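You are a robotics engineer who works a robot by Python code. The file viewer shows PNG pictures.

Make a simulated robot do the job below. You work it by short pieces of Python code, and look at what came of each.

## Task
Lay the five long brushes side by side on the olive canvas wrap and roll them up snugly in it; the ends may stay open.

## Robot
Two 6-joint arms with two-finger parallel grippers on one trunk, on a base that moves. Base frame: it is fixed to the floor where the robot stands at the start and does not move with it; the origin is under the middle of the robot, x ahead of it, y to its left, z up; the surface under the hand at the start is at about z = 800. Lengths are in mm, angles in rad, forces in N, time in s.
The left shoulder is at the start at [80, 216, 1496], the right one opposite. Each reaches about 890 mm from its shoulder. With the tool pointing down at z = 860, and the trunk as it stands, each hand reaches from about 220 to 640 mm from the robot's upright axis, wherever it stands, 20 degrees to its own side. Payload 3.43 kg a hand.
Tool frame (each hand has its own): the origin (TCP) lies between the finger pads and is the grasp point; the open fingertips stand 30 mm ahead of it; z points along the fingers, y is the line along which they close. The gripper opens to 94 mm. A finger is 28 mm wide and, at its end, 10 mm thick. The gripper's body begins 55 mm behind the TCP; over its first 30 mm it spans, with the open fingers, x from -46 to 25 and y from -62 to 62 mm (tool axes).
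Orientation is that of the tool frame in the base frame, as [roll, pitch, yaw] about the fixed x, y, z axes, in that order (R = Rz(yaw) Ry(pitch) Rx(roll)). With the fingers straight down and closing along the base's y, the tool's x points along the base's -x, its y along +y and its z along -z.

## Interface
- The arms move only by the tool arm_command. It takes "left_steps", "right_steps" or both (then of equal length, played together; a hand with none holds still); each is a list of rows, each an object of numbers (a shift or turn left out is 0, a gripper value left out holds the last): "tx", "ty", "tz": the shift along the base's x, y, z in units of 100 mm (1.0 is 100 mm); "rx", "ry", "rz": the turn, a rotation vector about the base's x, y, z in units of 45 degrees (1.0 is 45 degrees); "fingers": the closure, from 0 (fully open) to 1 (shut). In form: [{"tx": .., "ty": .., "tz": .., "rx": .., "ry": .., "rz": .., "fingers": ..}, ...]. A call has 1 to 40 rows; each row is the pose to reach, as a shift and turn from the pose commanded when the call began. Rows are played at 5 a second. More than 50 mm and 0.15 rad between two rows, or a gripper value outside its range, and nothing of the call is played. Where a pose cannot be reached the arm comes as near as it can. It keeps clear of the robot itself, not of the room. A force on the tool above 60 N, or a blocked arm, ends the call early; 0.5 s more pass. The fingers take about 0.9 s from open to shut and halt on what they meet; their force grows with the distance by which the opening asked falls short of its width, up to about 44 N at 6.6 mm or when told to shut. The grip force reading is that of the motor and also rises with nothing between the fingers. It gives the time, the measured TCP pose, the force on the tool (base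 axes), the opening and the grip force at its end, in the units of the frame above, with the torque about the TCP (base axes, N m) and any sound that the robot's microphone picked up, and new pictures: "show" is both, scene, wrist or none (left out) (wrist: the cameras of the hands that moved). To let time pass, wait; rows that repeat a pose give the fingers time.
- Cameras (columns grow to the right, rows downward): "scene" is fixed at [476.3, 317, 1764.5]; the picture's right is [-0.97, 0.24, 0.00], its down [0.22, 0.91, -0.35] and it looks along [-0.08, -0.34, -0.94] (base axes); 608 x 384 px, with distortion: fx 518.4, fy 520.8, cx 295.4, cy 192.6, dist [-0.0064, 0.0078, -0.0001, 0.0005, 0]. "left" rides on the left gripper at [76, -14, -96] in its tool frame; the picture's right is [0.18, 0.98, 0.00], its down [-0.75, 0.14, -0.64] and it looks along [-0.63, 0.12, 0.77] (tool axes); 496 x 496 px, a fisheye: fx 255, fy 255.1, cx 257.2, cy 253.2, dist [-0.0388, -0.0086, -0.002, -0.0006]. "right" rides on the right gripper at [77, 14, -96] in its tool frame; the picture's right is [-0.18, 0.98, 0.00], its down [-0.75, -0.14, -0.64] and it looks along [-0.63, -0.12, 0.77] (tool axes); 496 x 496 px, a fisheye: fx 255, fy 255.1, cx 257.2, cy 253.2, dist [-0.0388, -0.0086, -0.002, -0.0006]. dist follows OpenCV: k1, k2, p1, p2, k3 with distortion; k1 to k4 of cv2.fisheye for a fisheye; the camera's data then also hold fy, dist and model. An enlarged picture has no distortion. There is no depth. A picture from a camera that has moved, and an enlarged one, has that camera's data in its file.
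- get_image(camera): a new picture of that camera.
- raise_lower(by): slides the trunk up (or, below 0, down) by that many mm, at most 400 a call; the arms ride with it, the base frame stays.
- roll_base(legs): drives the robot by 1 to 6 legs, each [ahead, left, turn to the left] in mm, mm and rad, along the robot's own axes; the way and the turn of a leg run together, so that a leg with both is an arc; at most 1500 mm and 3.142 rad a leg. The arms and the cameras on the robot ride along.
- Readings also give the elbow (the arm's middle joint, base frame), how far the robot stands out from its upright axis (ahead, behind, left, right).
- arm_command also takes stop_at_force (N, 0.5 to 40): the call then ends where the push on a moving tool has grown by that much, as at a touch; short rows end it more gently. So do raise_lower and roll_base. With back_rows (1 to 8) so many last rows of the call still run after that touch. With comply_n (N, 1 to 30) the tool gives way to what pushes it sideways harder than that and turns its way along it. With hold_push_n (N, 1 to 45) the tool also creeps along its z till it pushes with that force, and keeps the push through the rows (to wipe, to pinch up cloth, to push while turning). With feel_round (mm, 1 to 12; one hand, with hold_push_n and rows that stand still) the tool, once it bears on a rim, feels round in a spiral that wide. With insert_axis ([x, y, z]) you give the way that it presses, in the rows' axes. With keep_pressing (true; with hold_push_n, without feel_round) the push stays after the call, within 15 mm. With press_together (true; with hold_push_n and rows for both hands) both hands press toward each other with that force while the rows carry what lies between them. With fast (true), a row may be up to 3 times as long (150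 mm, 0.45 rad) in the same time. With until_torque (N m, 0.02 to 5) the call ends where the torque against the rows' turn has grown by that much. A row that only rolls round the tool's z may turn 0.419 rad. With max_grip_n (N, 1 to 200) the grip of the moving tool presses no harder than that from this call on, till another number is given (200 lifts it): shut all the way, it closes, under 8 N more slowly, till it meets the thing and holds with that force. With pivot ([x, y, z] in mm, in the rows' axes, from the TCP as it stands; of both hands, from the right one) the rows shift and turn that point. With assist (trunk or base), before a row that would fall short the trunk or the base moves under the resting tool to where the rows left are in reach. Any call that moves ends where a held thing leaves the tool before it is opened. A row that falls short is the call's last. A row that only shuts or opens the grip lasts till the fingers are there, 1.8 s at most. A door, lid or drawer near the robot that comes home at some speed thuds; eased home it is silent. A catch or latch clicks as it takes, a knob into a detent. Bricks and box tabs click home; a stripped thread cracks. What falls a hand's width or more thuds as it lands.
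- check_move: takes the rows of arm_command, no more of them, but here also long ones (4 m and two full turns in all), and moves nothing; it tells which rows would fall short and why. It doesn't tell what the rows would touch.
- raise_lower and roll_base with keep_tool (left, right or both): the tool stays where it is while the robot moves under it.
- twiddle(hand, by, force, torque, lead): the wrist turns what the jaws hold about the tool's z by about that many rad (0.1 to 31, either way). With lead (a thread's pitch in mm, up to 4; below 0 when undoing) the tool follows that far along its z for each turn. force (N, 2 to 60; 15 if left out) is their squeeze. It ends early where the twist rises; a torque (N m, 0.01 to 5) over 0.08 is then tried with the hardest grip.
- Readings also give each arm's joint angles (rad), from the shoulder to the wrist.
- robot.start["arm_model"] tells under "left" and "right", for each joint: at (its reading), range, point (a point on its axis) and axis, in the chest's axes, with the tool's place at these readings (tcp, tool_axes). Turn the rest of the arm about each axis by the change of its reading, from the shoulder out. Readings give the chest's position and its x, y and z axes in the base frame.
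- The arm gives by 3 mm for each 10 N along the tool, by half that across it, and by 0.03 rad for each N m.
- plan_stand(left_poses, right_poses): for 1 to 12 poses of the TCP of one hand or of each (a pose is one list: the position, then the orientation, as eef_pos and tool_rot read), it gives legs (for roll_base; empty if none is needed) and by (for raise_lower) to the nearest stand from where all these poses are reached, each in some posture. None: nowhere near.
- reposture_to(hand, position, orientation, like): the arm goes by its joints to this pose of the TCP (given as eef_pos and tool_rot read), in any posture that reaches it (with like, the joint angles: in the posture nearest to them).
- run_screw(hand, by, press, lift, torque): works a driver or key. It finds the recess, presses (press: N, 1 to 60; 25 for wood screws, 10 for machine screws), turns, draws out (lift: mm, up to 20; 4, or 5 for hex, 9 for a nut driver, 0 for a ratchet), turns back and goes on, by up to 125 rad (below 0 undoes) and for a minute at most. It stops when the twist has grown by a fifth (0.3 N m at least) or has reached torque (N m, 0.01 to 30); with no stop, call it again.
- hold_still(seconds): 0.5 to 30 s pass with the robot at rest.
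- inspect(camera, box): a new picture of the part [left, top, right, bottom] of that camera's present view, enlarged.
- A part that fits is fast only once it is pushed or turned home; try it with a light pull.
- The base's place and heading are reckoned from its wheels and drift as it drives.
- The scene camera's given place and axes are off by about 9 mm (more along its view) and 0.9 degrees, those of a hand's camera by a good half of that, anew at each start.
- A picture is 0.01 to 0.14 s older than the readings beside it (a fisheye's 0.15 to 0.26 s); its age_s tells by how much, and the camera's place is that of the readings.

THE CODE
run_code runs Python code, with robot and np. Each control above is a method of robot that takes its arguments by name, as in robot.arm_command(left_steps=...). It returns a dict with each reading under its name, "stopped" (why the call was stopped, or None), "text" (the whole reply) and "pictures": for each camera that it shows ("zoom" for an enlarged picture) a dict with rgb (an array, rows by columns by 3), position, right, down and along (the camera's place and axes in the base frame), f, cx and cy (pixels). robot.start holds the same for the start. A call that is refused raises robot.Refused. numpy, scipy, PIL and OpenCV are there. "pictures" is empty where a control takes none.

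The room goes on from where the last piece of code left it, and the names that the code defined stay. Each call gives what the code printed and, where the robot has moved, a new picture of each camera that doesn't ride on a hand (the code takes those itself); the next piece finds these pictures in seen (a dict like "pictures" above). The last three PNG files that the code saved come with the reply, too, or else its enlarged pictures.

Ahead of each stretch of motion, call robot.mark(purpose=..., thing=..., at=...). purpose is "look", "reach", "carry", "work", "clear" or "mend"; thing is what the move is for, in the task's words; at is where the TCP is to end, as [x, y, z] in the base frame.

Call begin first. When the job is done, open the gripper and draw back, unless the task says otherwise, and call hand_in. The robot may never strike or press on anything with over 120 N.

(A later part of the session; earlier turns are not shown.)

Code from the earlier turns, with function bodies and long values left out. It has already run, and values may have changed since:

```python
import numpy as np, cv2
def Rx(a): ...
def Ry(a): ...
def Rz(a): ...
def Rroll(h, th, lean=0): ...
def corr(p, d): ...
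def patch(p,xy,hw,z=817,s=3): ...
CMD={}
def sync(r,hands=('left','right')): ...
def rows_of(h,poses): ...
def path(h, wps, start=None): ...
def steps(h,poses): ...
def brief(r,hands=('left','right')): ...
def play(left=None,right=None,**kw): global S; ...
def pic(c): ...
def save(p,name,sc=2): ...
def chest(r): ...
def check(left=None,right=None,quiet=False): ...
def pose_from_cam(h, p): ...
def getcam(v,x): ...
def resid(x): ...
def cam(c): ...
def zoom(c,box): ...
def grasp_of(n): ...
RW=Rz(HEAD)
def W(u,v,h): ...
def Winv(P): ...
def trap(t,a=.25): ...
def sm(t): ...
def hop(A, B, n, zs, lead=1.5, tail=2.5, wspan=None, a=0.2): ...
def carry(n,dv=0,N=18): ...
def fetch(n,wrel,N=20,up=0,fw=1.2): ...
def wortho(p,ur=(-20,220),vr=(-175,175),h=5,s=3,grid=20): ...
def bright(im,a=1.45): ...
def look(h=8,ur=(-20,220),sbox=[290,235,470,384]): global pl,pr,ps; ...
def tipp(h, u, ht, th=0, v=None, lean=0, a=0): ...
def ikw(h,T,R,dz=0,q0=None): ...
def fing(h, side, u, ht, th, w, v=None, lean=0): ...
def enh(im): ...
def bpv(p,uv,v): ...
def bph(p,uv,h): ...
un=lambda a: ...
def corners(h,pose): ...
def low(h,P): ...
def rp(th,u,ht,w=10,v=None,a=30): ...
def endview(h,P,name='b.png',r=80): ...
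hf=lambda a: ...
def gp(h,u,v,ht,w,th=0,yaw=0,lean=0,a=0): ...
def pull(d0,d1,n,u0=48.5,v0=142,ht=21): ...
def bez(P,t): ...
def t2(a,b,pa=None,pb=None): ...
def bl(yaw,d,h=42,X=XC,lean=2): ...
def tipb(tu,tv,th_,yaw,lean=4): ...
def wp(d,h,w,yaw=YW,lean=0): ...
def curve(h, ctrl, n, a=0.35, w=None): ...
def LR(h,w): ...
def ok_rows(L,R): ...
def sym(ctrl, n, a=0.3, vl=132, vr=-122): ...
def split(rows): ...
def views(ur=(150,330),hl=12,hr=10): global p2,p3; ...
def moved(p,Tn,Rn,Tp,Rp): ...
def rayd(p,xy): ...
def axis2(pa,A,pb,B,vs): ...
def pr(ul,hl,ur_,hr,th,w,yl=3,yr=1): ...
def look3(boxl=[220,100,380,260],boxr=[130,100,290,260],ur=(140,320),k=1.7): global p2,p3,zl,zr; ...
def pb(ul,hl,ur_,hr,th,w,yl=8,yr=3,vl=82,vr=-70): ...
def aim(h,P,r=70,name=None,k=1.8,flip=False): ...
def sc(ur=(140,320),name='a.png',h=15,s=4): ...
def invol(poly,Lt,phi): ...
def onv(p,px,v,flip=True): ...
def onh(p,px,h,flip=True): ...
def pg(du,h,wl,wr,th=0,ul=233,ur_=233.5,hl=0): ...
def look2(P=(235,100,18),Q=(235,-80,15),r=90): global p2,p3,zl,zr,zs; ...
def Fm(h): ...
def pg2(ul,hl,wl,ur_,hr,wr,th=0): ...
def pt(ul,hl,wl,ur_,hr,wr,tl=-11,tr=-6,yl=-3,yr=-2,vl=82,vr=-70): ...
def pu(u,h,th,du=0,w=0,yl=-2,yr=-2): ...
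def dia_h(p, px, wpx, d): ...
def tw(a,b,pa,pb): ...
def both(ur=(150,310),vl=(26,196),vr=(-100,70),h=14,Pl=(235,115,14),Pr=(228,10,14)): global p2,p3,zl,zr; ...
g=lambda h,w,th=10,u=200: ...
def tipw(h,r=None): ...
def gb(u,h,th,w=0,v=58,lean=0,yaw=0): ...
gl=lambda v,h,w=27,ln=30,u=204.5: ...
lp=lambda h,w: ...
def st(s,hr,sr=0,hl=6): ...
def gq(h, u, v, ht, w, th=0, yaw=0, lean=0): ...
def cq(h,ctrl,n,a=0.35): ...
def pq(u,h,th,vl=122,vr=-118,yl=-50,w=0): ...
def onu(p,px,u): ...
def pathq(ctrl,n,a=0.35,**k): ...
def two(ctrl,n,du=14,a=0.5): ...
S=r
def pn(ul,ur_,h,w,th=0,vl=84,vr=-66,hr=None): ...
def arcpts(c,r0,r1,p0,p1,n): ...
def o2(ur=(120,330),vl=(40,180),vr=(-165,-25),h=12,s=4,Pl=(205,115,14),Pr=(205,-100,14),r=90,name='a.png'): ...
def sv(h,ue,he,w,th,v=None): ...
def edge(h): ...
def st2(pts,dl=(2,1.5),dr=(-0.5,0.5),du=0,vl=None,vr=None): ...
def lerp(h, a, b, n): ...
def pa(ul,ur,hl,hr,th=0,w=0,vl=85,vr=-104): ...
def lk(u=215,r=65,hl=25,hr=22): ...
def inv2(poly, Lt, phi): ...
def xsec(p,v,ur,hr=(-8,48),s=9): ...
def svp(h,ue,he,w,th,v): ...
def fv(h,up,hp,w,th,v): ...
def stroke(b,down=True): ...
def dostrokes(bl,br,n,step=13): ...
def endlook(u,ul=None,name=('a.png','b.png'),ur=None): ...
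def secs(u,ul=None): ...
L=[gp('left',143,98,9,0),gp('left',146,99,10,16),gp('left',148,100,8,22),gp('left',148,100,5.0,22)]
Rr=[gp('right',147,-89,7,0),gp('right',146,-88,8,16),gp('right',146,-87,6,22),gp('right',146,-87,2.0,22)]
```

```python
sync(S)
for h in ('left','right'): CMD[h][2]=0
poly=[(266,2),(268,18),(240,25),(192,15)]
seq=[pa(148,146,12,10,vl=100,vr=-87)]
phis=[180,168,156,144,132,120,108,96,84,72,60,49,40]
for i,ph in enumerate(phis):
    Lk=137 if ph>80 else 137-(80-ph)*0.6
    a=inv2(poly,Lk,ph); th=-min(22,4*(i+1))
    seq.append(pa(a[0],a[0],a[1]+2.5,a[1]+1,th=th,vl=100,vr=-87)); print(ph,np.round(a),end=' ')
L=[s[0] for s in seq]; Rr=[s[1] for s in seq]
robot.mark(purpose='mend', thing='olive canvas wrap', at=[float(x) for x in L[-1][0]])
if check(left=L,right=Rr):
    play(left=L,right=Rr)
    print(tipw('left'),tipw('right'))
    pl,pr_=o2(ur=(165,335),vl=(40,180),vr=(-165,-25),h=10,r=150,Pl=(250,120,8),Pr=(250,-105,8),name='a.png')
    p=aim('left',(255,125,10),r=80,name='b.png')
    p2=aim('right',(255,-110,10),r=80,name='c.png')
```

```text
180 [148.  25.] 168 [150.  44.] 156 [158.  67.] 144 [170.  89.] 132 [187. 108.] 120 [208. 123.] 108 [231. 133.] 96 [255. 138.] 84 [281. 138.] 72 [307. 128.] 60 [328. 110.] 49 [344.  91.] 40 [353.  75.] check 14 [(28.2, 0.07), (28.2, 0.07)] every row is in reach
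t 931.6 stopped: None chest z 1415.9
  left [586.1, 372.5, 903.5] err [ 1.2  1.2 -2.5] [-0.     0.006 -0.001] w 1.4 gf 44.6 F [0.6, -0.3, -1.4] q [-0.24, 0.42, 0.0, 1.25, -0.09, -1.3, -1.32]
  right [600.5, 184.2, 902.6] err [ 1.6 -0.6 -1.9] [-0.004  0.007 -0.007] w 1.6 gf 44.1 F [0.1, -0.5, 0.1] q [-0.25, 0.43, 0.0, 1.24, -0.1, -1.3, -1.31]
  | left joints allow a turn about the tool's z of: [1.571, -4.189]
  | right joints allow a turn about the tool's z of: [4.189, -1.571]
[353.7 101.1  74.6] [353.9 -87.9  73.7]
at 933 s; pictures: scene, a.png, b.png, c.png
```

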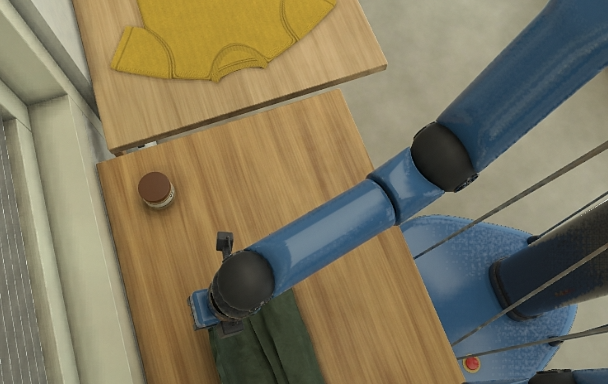

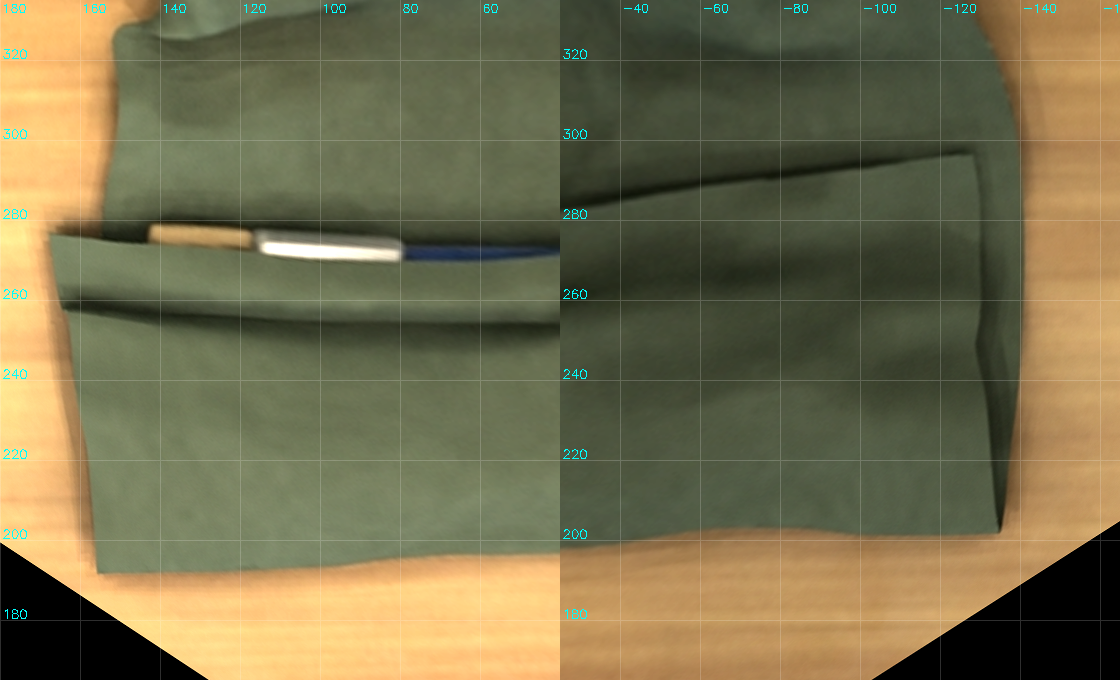

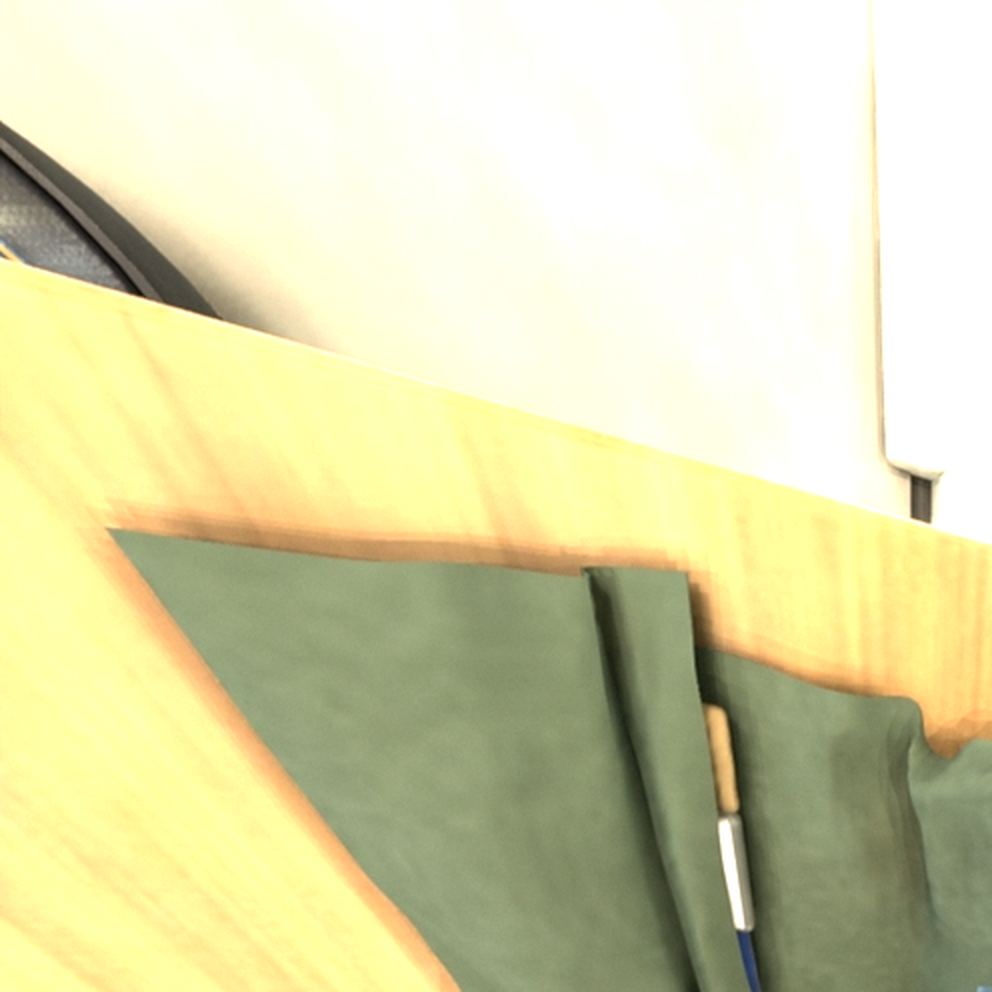

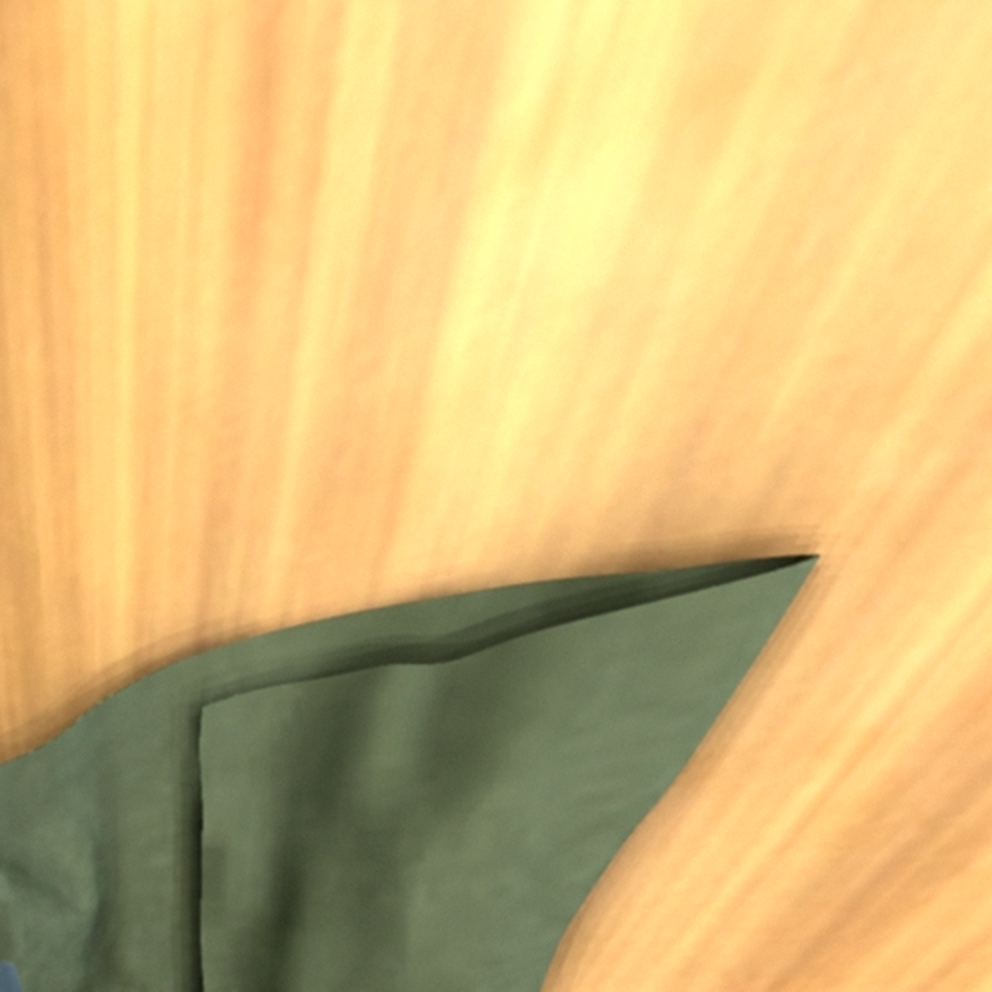

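```python
seq=[]
for ph,xc in [(48,280),(57,278),(66,274),(75,269),(83,263),(89,258)]:
    Ln=404-xc; a=np.radians(ph)
    seq.append(pa(xc+Ln*np.cos(a),xc+Ln*np.cos(a),Ln*np.sin(a)+2.5,Ln*np.sin(a)+1,th=-23,vl=101,vr=-87))
L=[s[0] for s in seq]; Rr=[s[1] for s in seq]
if check(left=L,right=Rr,quiet=True):
    play(left=L,right=Rr)
    print(tipw('left'),tipw('right'))
    p,p2=lk(235)
```

```text
t 934.2 stopped: None chest z 1415.4
  left [492.4, 363.3, 976.6] err [-0.2 -2.1 -0.5] [0.002 0.005 0.001] w 1.4 gf 44.3 F [-0.3, 0.4, -0.7] q [-0.3, 0.19, 0.0, 1.81, -0.12, -1.62, -1.3]
  right [506.4, 177.6, 974.7] err [-0.2 -0.3 -0.9] [ 0.001  0.007 -0.005] w 1.6 gf 44.2 F [0.7, 0.7, -0.5] q [-0.3, 0.19, 0.0, 1.8, -0.12, -1.62, -1.29]
  | left joints allow a turn about the tool's z of: [1.571, -4.189]
  | right joints allow a turn about the tool's z of: [4.189, -1.571]
[260.1  99.  147.9] [260.1 -87.3 146. ]
at 935 s; pictures: scene, b.png, c.png, a.png
```

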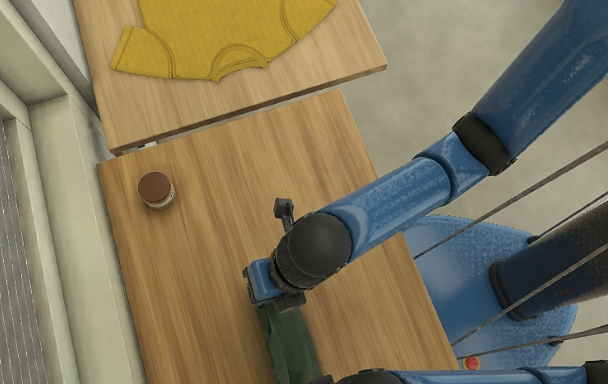

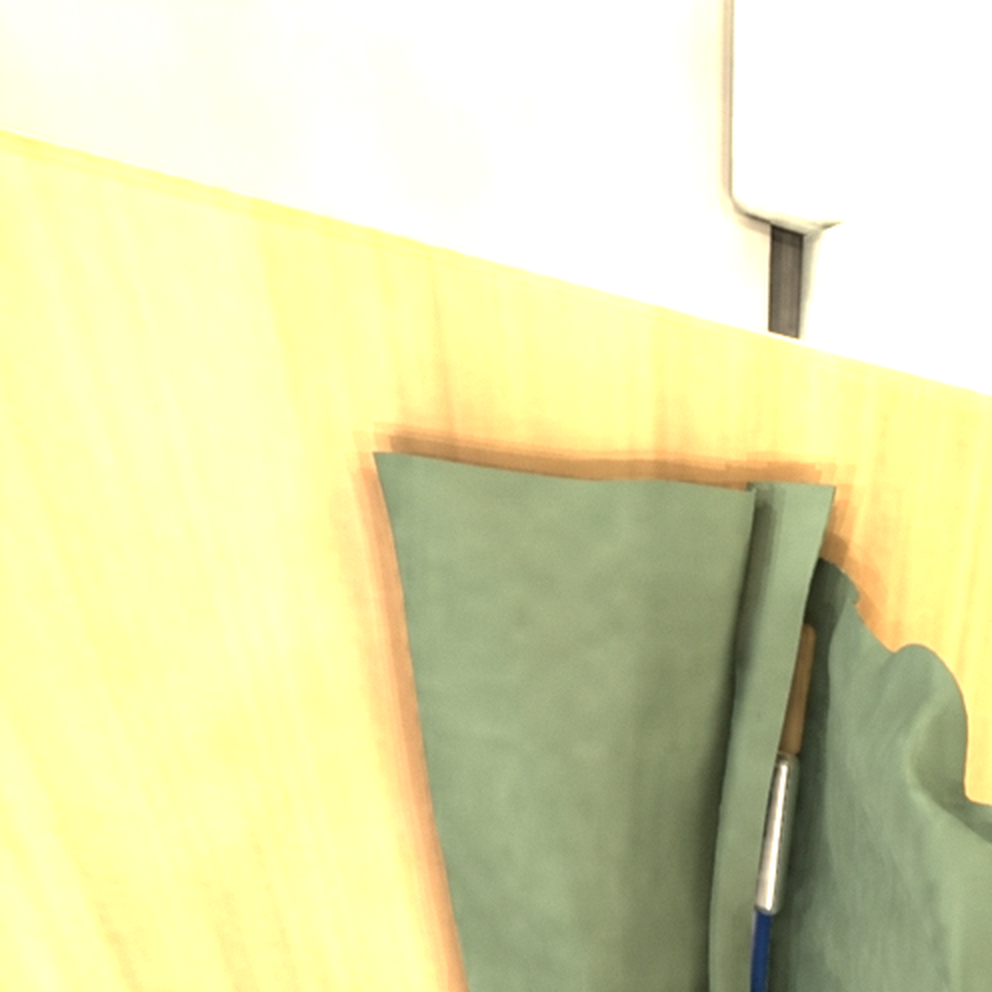

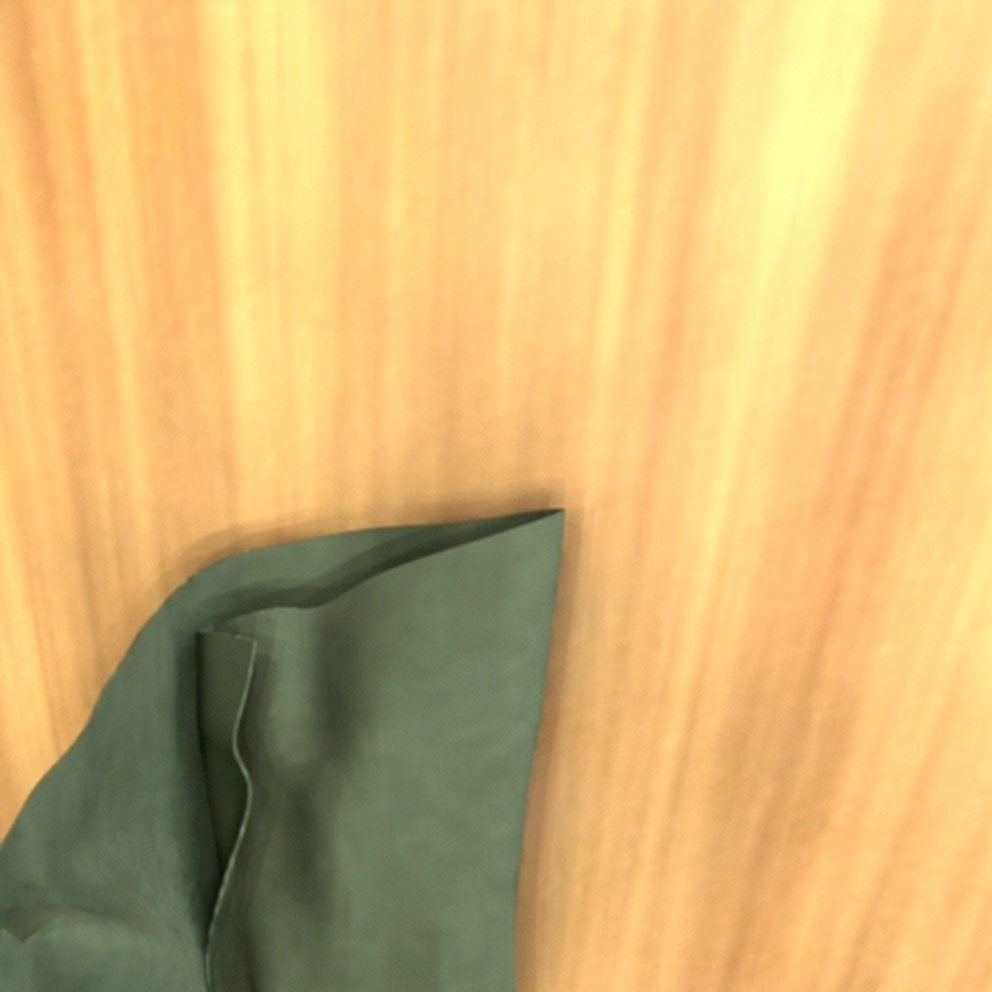

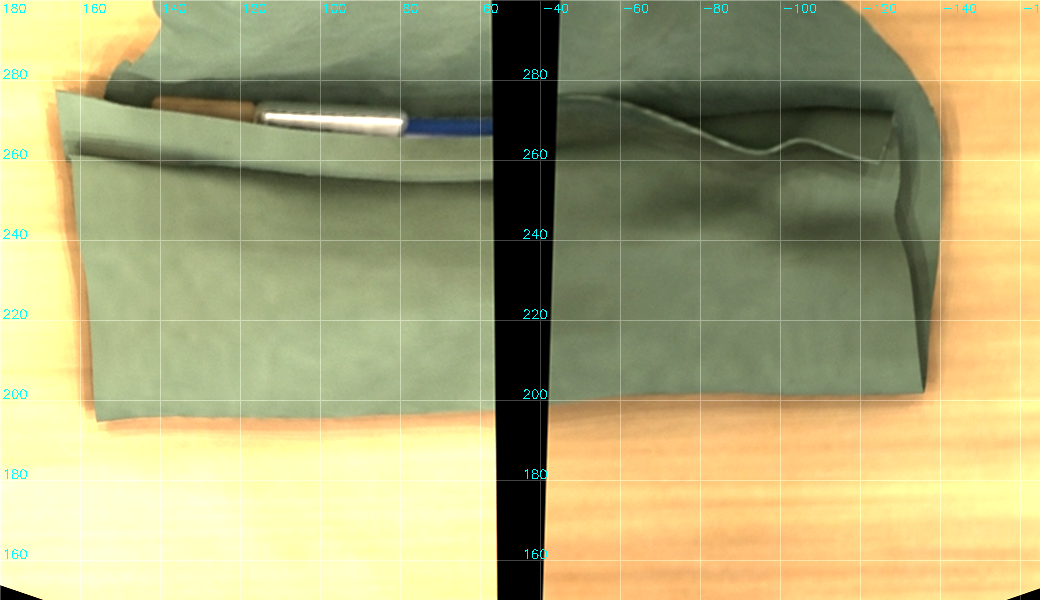

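```python
seq=[pa(257,257,154,152,th=-23,vl=101,vr=-87),pa(254,254,160,158,th=-23,vl=102,vr=-87),pa(251,251,165,163,th=-23,vl=103,vr=-87)]
L=[s[0] for s in seq]; Rr=[s[1] for s in seq]
if check(left=L,right=Rr,quiet=True):
    play(left=L,right=Rr)
    print(tipw('left'),tipw('right'))
    p,p2=lk(230,r=60)
```

```text
t 936.8 stopped: None chest z 1416.6
  left [483.1, 365.5, 990.5] err [ 0.2 -1.2 -3.1] [0.004 0.004 0.001] w 1.4 gf 43.8 F [0.1, -0.4, 0.3] q [-0.3, 0.18, 0.0, 1.87, -0.12, -1.67, -1.3]
  right [499.0, 176.8, 988.9] err [ 1.9 -0.4 -2.7] [-0.001  0.008 -0.006] w 1.6 gf 44.1 F [0.0, 0.3, -0.3] q [-0.31, 0.18, 0.0, 1.86, -0.12, -1.67, -1.29]
  | left joints allow a turn about the tool's z of: [1.571, -4.189]
  | right joints allow a turn about the tool's z of: [4.189, -1.571]
[251.  102.  161.8] [252.6 -87.6 160.2]
at 938 s; pictures: scene, b.png, c.png, a.png
```

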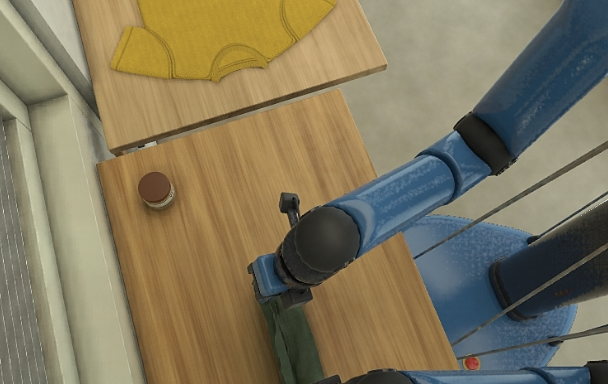

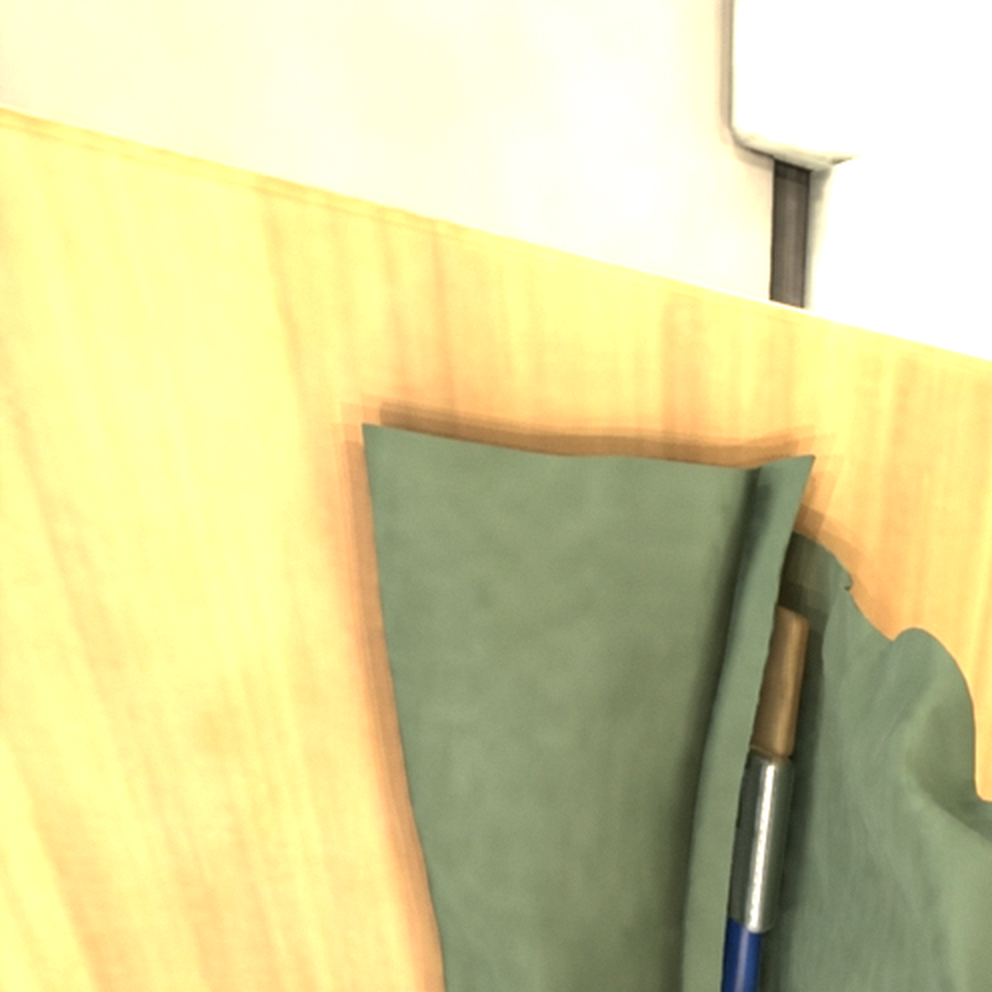

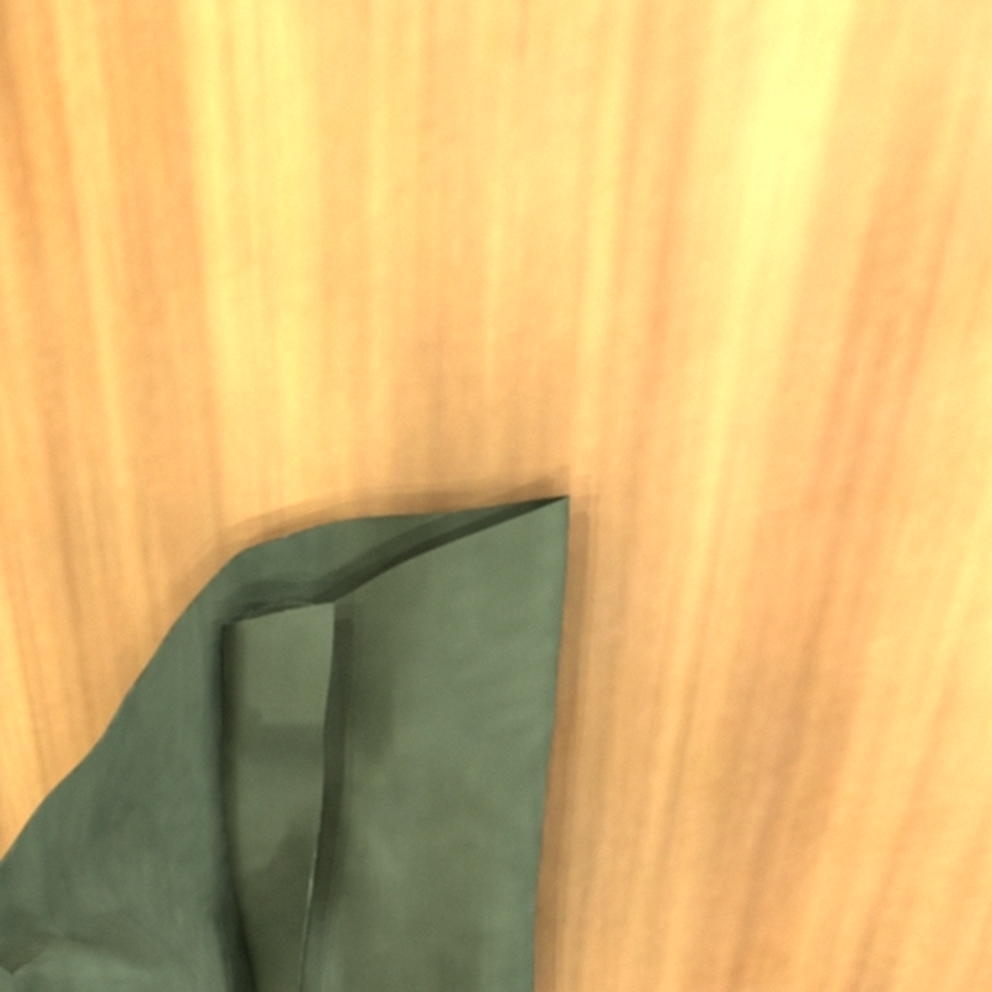

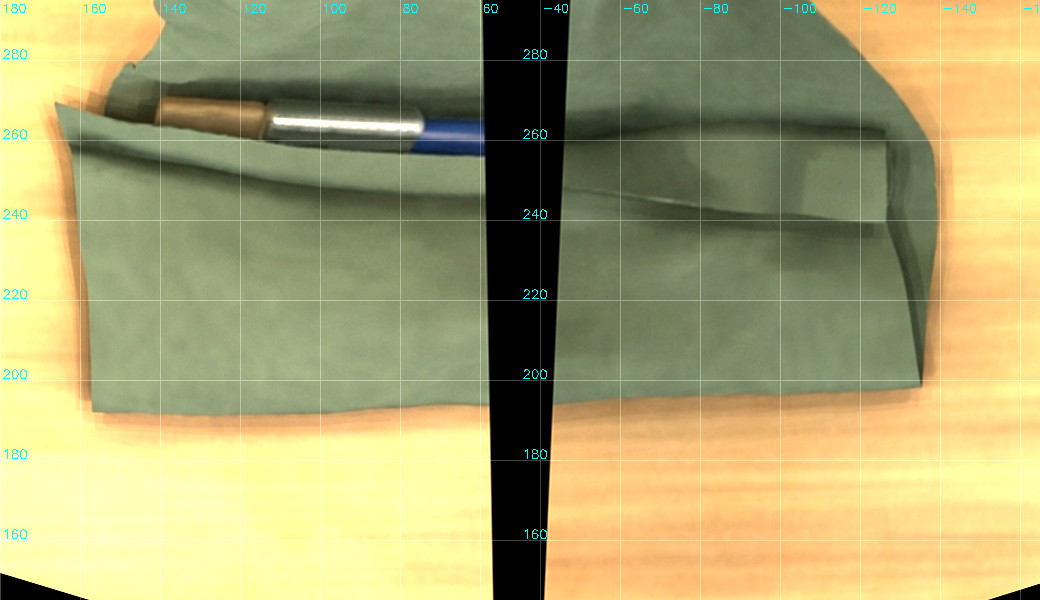

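```python
polyL=[(262,2),(266,22),(240,28),(197,17),(191,8)]
polyR=[(260,2),(262,18),(240,24),(203,16),(197,8)]
phis=[103,114,125,136,147,158,168,177,184]
seq=[]
for i,ph in enumerate(phis):
    a=inv2(polyL,163-0.3*i,ph); b=inv2(polyR,160-0.3*i,ph); th=-23+max(0,i-2)*3
    seq.append(pa(a[0],b[0],a[1]+3,b[1]+1.5,th=th,vl=102,vr=-87)); print(ph,np.round(a),np.round(b))
seq.append(pa(a[0]+1,b[0]+1,9,7,th=-2,vl=102,vr=-87))
L=[s[0] for s in seq]; Rr=[s[1] for s in seq]
robot.mark(purpose='work', thing='olive canvas wrap', at=[float(x) for x in L[-1][0]])
if check(left=L,right=Rr):
    play(left=L,right=Rr)
    print(tipw('left'),tipw('right'))
    pl,pr_=o2(ur=(110,300),vl=(40,180),vr=(-165,-25),h=14,r=150,Pl=(200,115,8),Pr=(200,-100,8),name='a.png')
    p=aim('left',(215,135,10),r=80,name='b.png')
    p2=aim('right',(215,-120,10),r=80,name='c.png')
```

```text
103 [234. 161.] [230. 158.]
114 [208. 152.] [204. 149.]
125 [185. 138.] [180. 135.]
136 [164. 120.] [159. 117.]
147 [147.  99.] [142.  96.]
158 [135.  75.] [130.  71.]
168 [128.  52.] [123.  49.]
177 [126.  34.] [121.  30.]
184 [127.  20.] [122.  16.]
check 10 [(27.3, 0.052), (27.6, 0.052)] every row is in reach
t 940.2 stopped: None chest z 1415.8
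  left [372.6, 356.8, 836.3] err [ 1.9 -0.4 -3.7] [-0.002  0.006  0.   ] w 1.4 gf 44.1 F [1.3, -0.2, 0.5] q [-0.33, 0.02, 0.0, 1.63, -0.01, -1.62, -1.24]
  right [380.5, 168.2, 835.5] err [ 0.7 -0.2 -2.5] [-0.004  0.003  0.001] w 1.6 gf 44.0 F [-0.1, 0.6, 0.1] q [-0.35, 0.0, 0.0, 1.64, -0.01, -1.62, -1.22]
  | left joints allow a turn about the tool's z of: [1.745, -4.189]
  | right joints allow a turn about the tool's z of: [4.189, -1.745]
[129.4 101.4   5.3] [123.3 -87.3   4.5]
at 941 s; pictures: scene, a.png, b.png, c.png
```

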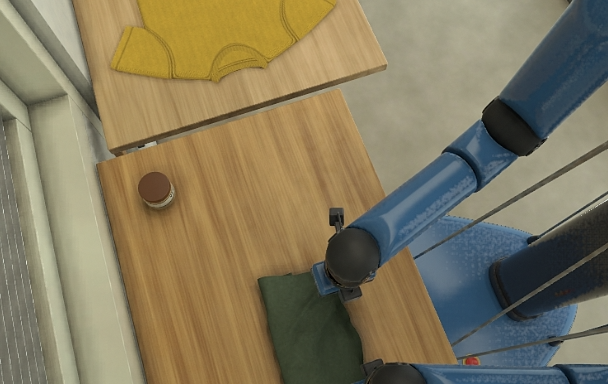

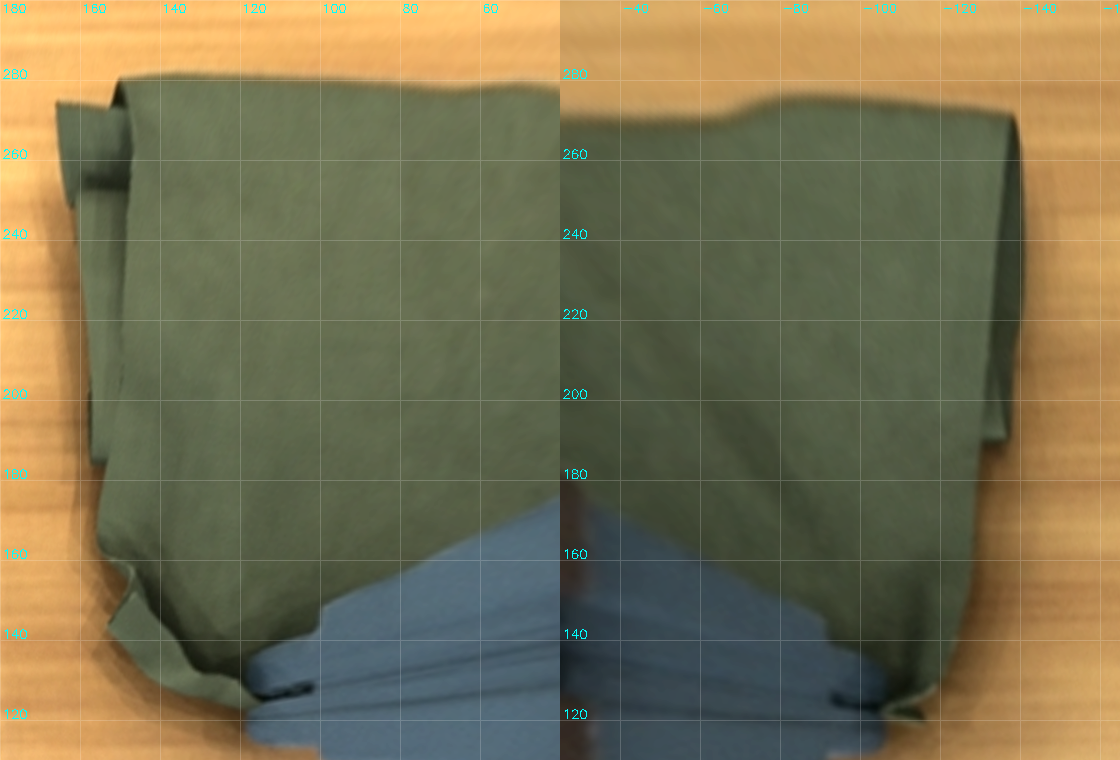

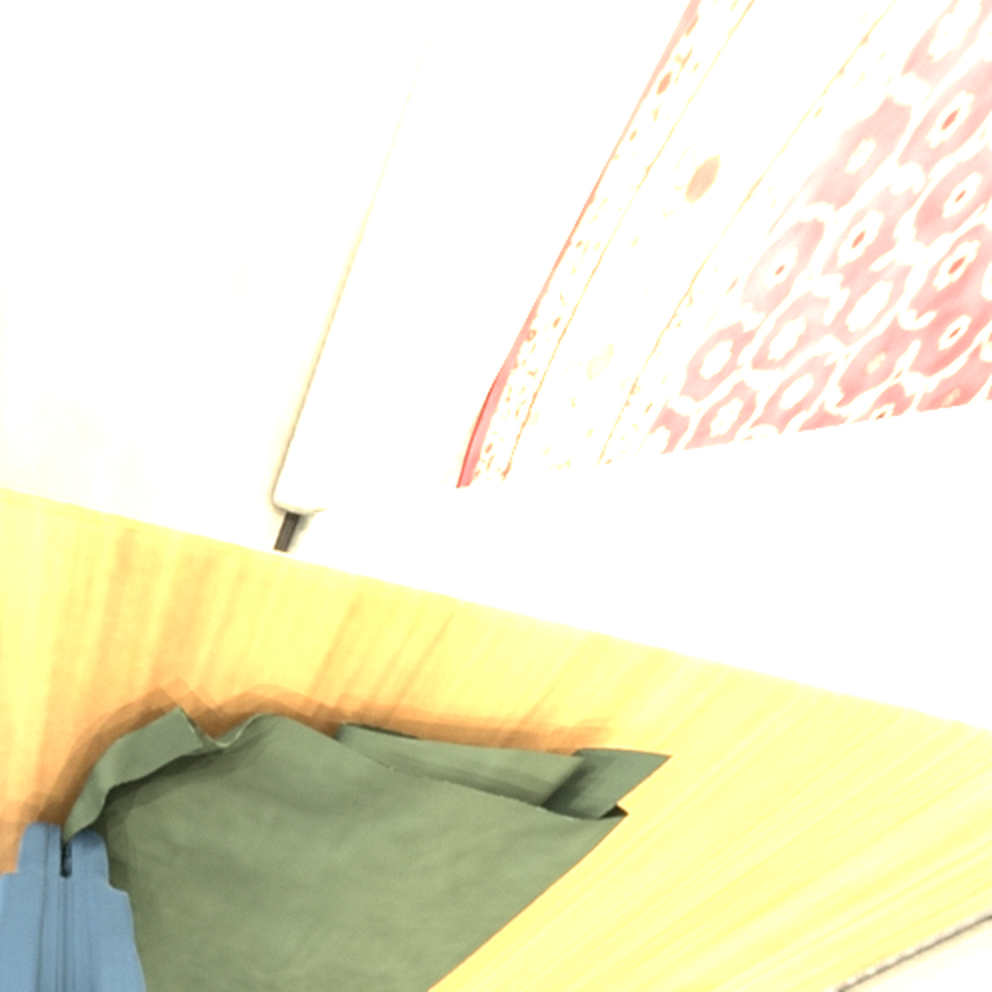

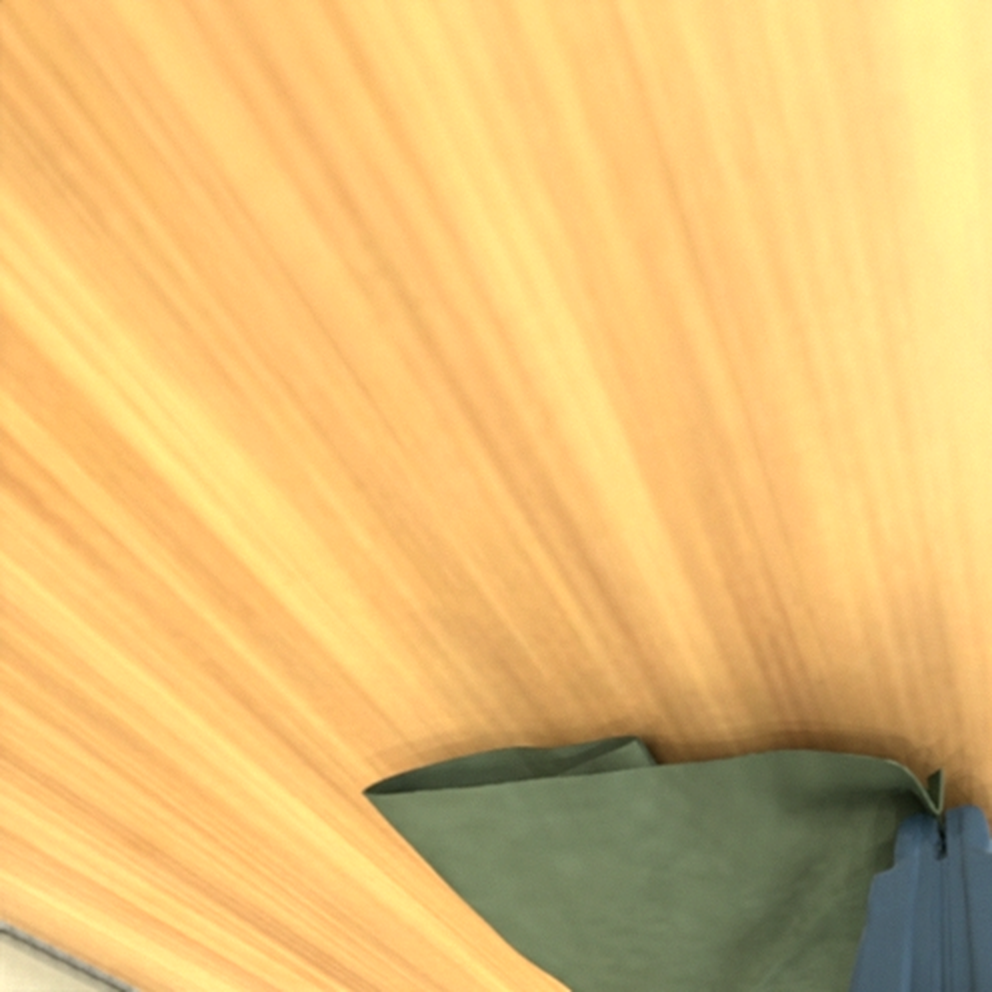

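```python
rel=[pa(124,119,7.5,5.5,th=1,w=10,vl=103,vr=-87),pa(117,112,7,5,th=3,w=16,vl=105,vr=-87),pa(107,102,7,5,th=3,w=18,vl=107,vr=-87),pa(97,93,8,6,th=3,w=18,vl=108,vr=-87),pa(92,89,20,18,th=2,w=20,vl=109,vr=-88),pa(98,95,40,38,th=0,w=30,vl=112,vr=-92)]
L1=[s[0] for s in rel]; R1=[s[1] for s in rel]
L2=lerp('left',(98,112,40,30,0,0),(160,155,60,60,0,22),3)+lerp('left',(160,155,60,60,0,22),(222,192,30,86,0,52),4)
R2=lerp('right',(95,-92,38,30,0,0),(158,-142,60,60,0,22),3)+lerp('right',(158,-142,60,60,0,22),(220,-170,28,86,0,52),4)
print(low('left',L2),low('right',R2))
if check(left=L1+L2,right=R1+R2):
    robot.mark(purpose='clear', thing='olive canvas wrap', at=[float(x) for x in L1[-1][0]])
    play(left=L1,right=R1)
    robot.mark(purpose='look', thing='olive canvas wrap', at=[float(x) for x in L2[-1][0]])
    play(left=L2,right=R2)
    pL,pR=secs(215,217)
    print(Winv(np.array(pL['position'])),Winv(np.array(pR['position'])))
```

```text
[44.9, 49.8, 54.8, 45.6, 36.6, 27.7, 19.0] [43.5, 49.1, 54.8, 45.1, 35.6, 26.2, 17.0]
check 13 [(28.3, 0.131), (30.2, 0.131)] every row is in reach
t 942.7 stopped: None chest z 1417.4
  left [343.6, 365.8, 868.0] err [ 2.3  0.8 -3. ] [0.004 0.006 0.001] w 30.1 gf 0.0 F [0.4, -0.3, 0.1] q [-0.33, -0.04, 0.0, 1.8, 0.0, -1.76, -1.24]
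  right [354.9, 161.1, 867.5] err [ 1.3 -0.3 -1.5] [-0.002  0.008  0.002] w 29.7 gf 0.1 F [0.4, -0.1, -0.4] q [-0.36, -0.04, 0.0, 1.79, 0.0, -1.76, -1.22]
  | left joints allow a turn about the tool's z of: [1.745, -4.189]
  | right joints allow a turn about the tool's z of: [4.189, -1.745]
t 944.6 stopped: None chest z 1415.6
  left [460.4, 478.5, 845.9] err [ 3.2  0.8 -3.6] [-0.004  0.003 -0.005] w 86.4 gf 0.1 F [-0.1, 0.5, -0.3] q [0.34, 0.41, 0.0, 0.87, 0.84, -1.65, -2.01]
  right [486.6, 67.9, 845.7] err [ 0.7 -1.5 -1.8] [0.003 0.009 0.011] w 86.3 gf 0.0 F [0.8, 0.2, 0.6] q [0.32, 0.39, 0.0, 0.9, 0.85, -1.65, -1.99]
  | left joints allow a turn about the tool's z of: [0.873, -4.887]
  | right joints allow a turn about the tool's z of: [4.887, -0.873]
[211.60006173 329.46130605  40.69123615] [ 213.74008598 -304.38317277   46.93254378]
at 945 s; pictures: scene, a.png, b.png
```

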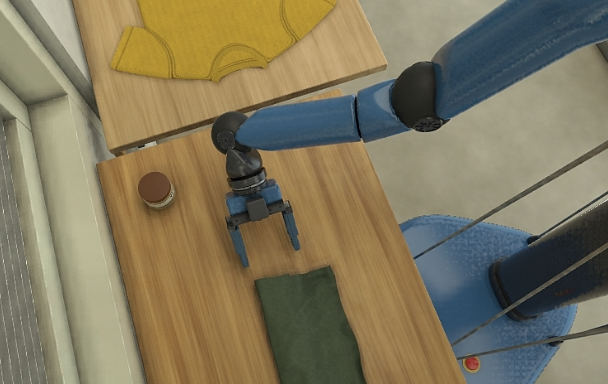

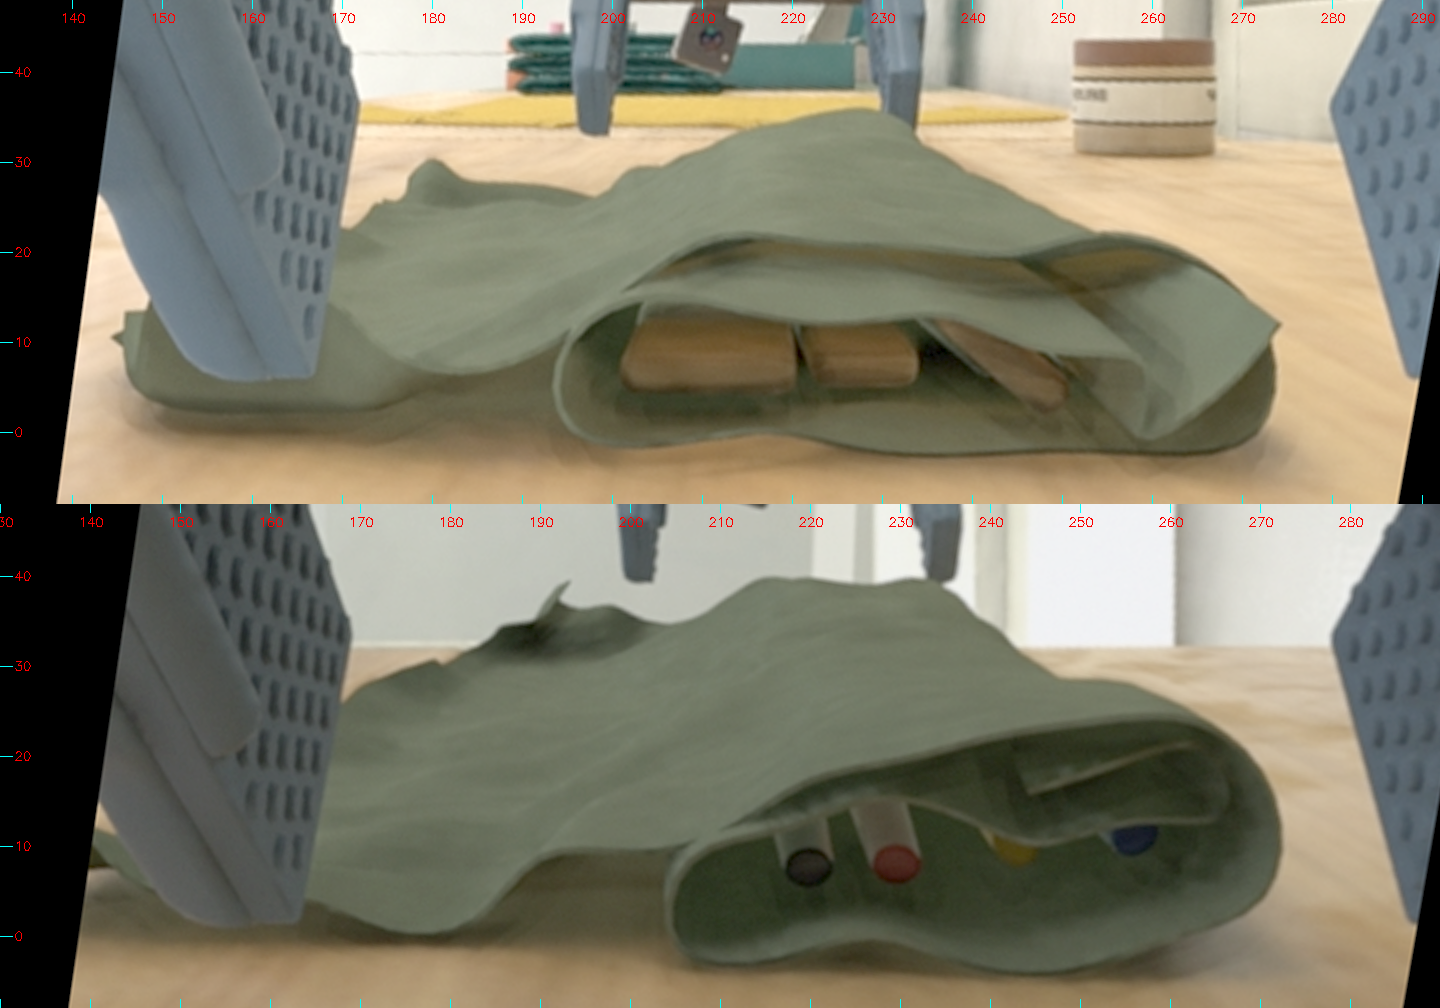

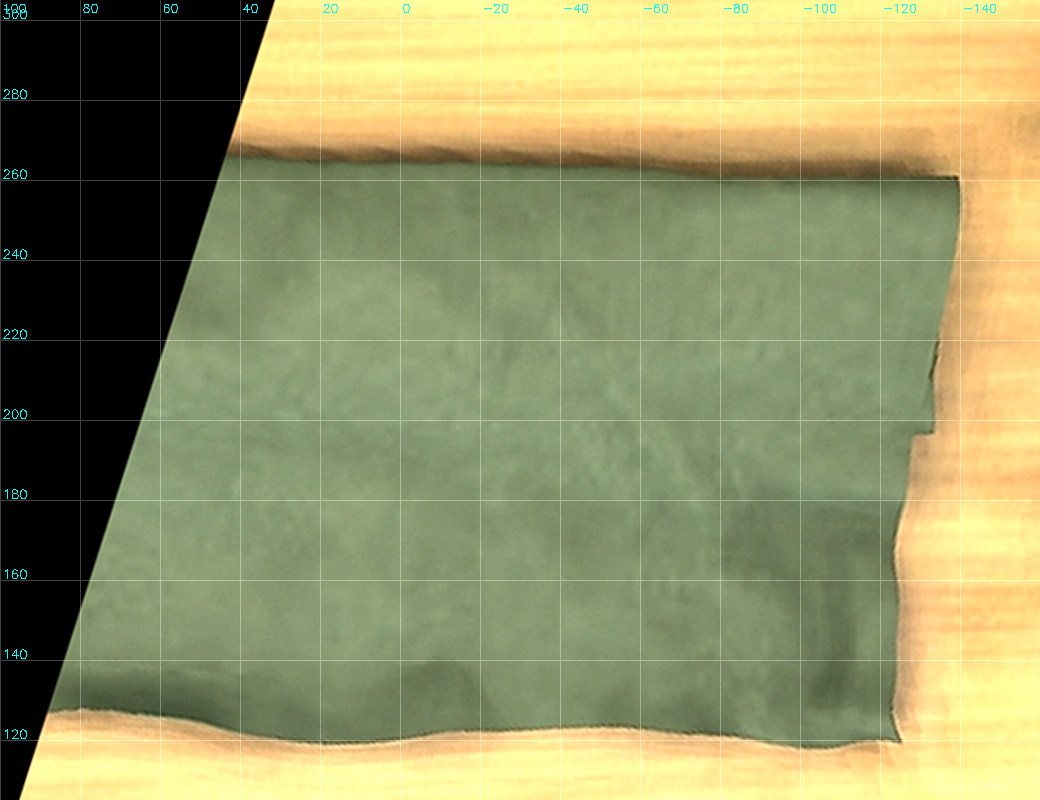

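```python
def Rzm(a): 
    c,s=np.cos(a),np.sin(a); return np.array([[c,-s,0],[s,c,0],[0,0,1.]])
SG={'left':-1,'right':1}
def mc(h,u,v,ht,w,lean,roll):
    b=gp(h,u,v,ht,w,lean=lean); return [b[0],b[1]@Rzm(np.radians(SG[h]*roll)),w]
def me(h,u,ve,he,w,lean=57):
    # pose from the lower finger's leading edge
    a=np.radians(90-lean); inw=-1 if h=='left' else 1
    return mc(h,u,ve+inw*w/2*np.sin(a),he+w/2*np.cos(a),w,lean,90)
def mlerp(h,a,b,n):
    return [mc(h,*[a[k]+(b[k]-a[k])*i/n for k in range(6)]) for i in range(1,n+1)]
def mtup(h,u,ve,he,w,lean=57):
    a=np.radians(90-lean); inw=-1 if h=='left' else 1
    return (u,ve+inw*w/2*np.sin(a),he+w/2*np.cos(a),w,lean,90)
eL=mtup('left',216,182,20,34); eR=mtup('right',222,-157,20,34)
L=mlerp('left',(222,192,30,86,52,0),(220,190,46,40,53,36),5)+mlerp('left',(220,190,46,40,53,36),eL,7)
Rr=mlerp('right',(220,-170,28,86,52,0),(221,-166,46,40,53,36),5)+mlerp('right',(221,-166,46,40,53,36),eR,7)
print(low('left',L),low('right',Rr))
for h,P in (('left',L[-1]),('right',Rr[-1])):
    c=P[0]+P[1]@np.array([76,0,-96.]); print(h,'cam',np.round(Winv(c)), 'x',np.round(RW.T@P[1][:,0],2),'y',np.round(RW.T@P[1][:,1],2))
extraL=[me('left',216,148,8.5,34),me('left',216,140,20,0),me('left',216,140,65,0),me('left',216,140,110,0),me('left',216,140,150,0),me('left',180,140,120,0),me('left',150,140,85,0),me('left',130,140,45,0)]
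extraR=[me('right',222,-121,8.5,34),me('right',222,-114,20,0),me('right',222,-114,65,0),me('right',222,-114,110,0),me('right',222,-114,150,0),me('right',186,-114,120,0),me('right',156,-114,85,0),me('right',136,-114,45,0)]
print(check(left=L+extraL,right=Rr+extraR))
print(low('right',extraR))
```

```text
[17.7, 17.6, 18.7, 20.9, 24.3, 21.4, 19.0, 17.1, 15.5, 14.3, 13.7, 13.5] [16.1, 16.4, 17.9, 20.5, 24.3, 21.4, 19.0, 17.1, 15.5, 14.3, 13.7, 13.5]
left cam [140. 278. 103.] x [-1. -0.  0.] y [-0.    0.54 -0.84]
right cam [ 146. -253.  103.] x [-1.  0.  0.] y [0.   0.54 0.84]
check 20 [(46.9, 0.135), (46.9, 0.135)] every row is in reach
True
[2.0, 13.5, 58.5, 103.5, 143.5, 113.5, 78.5, 38.5]
at 945 s; pictures: scene
```

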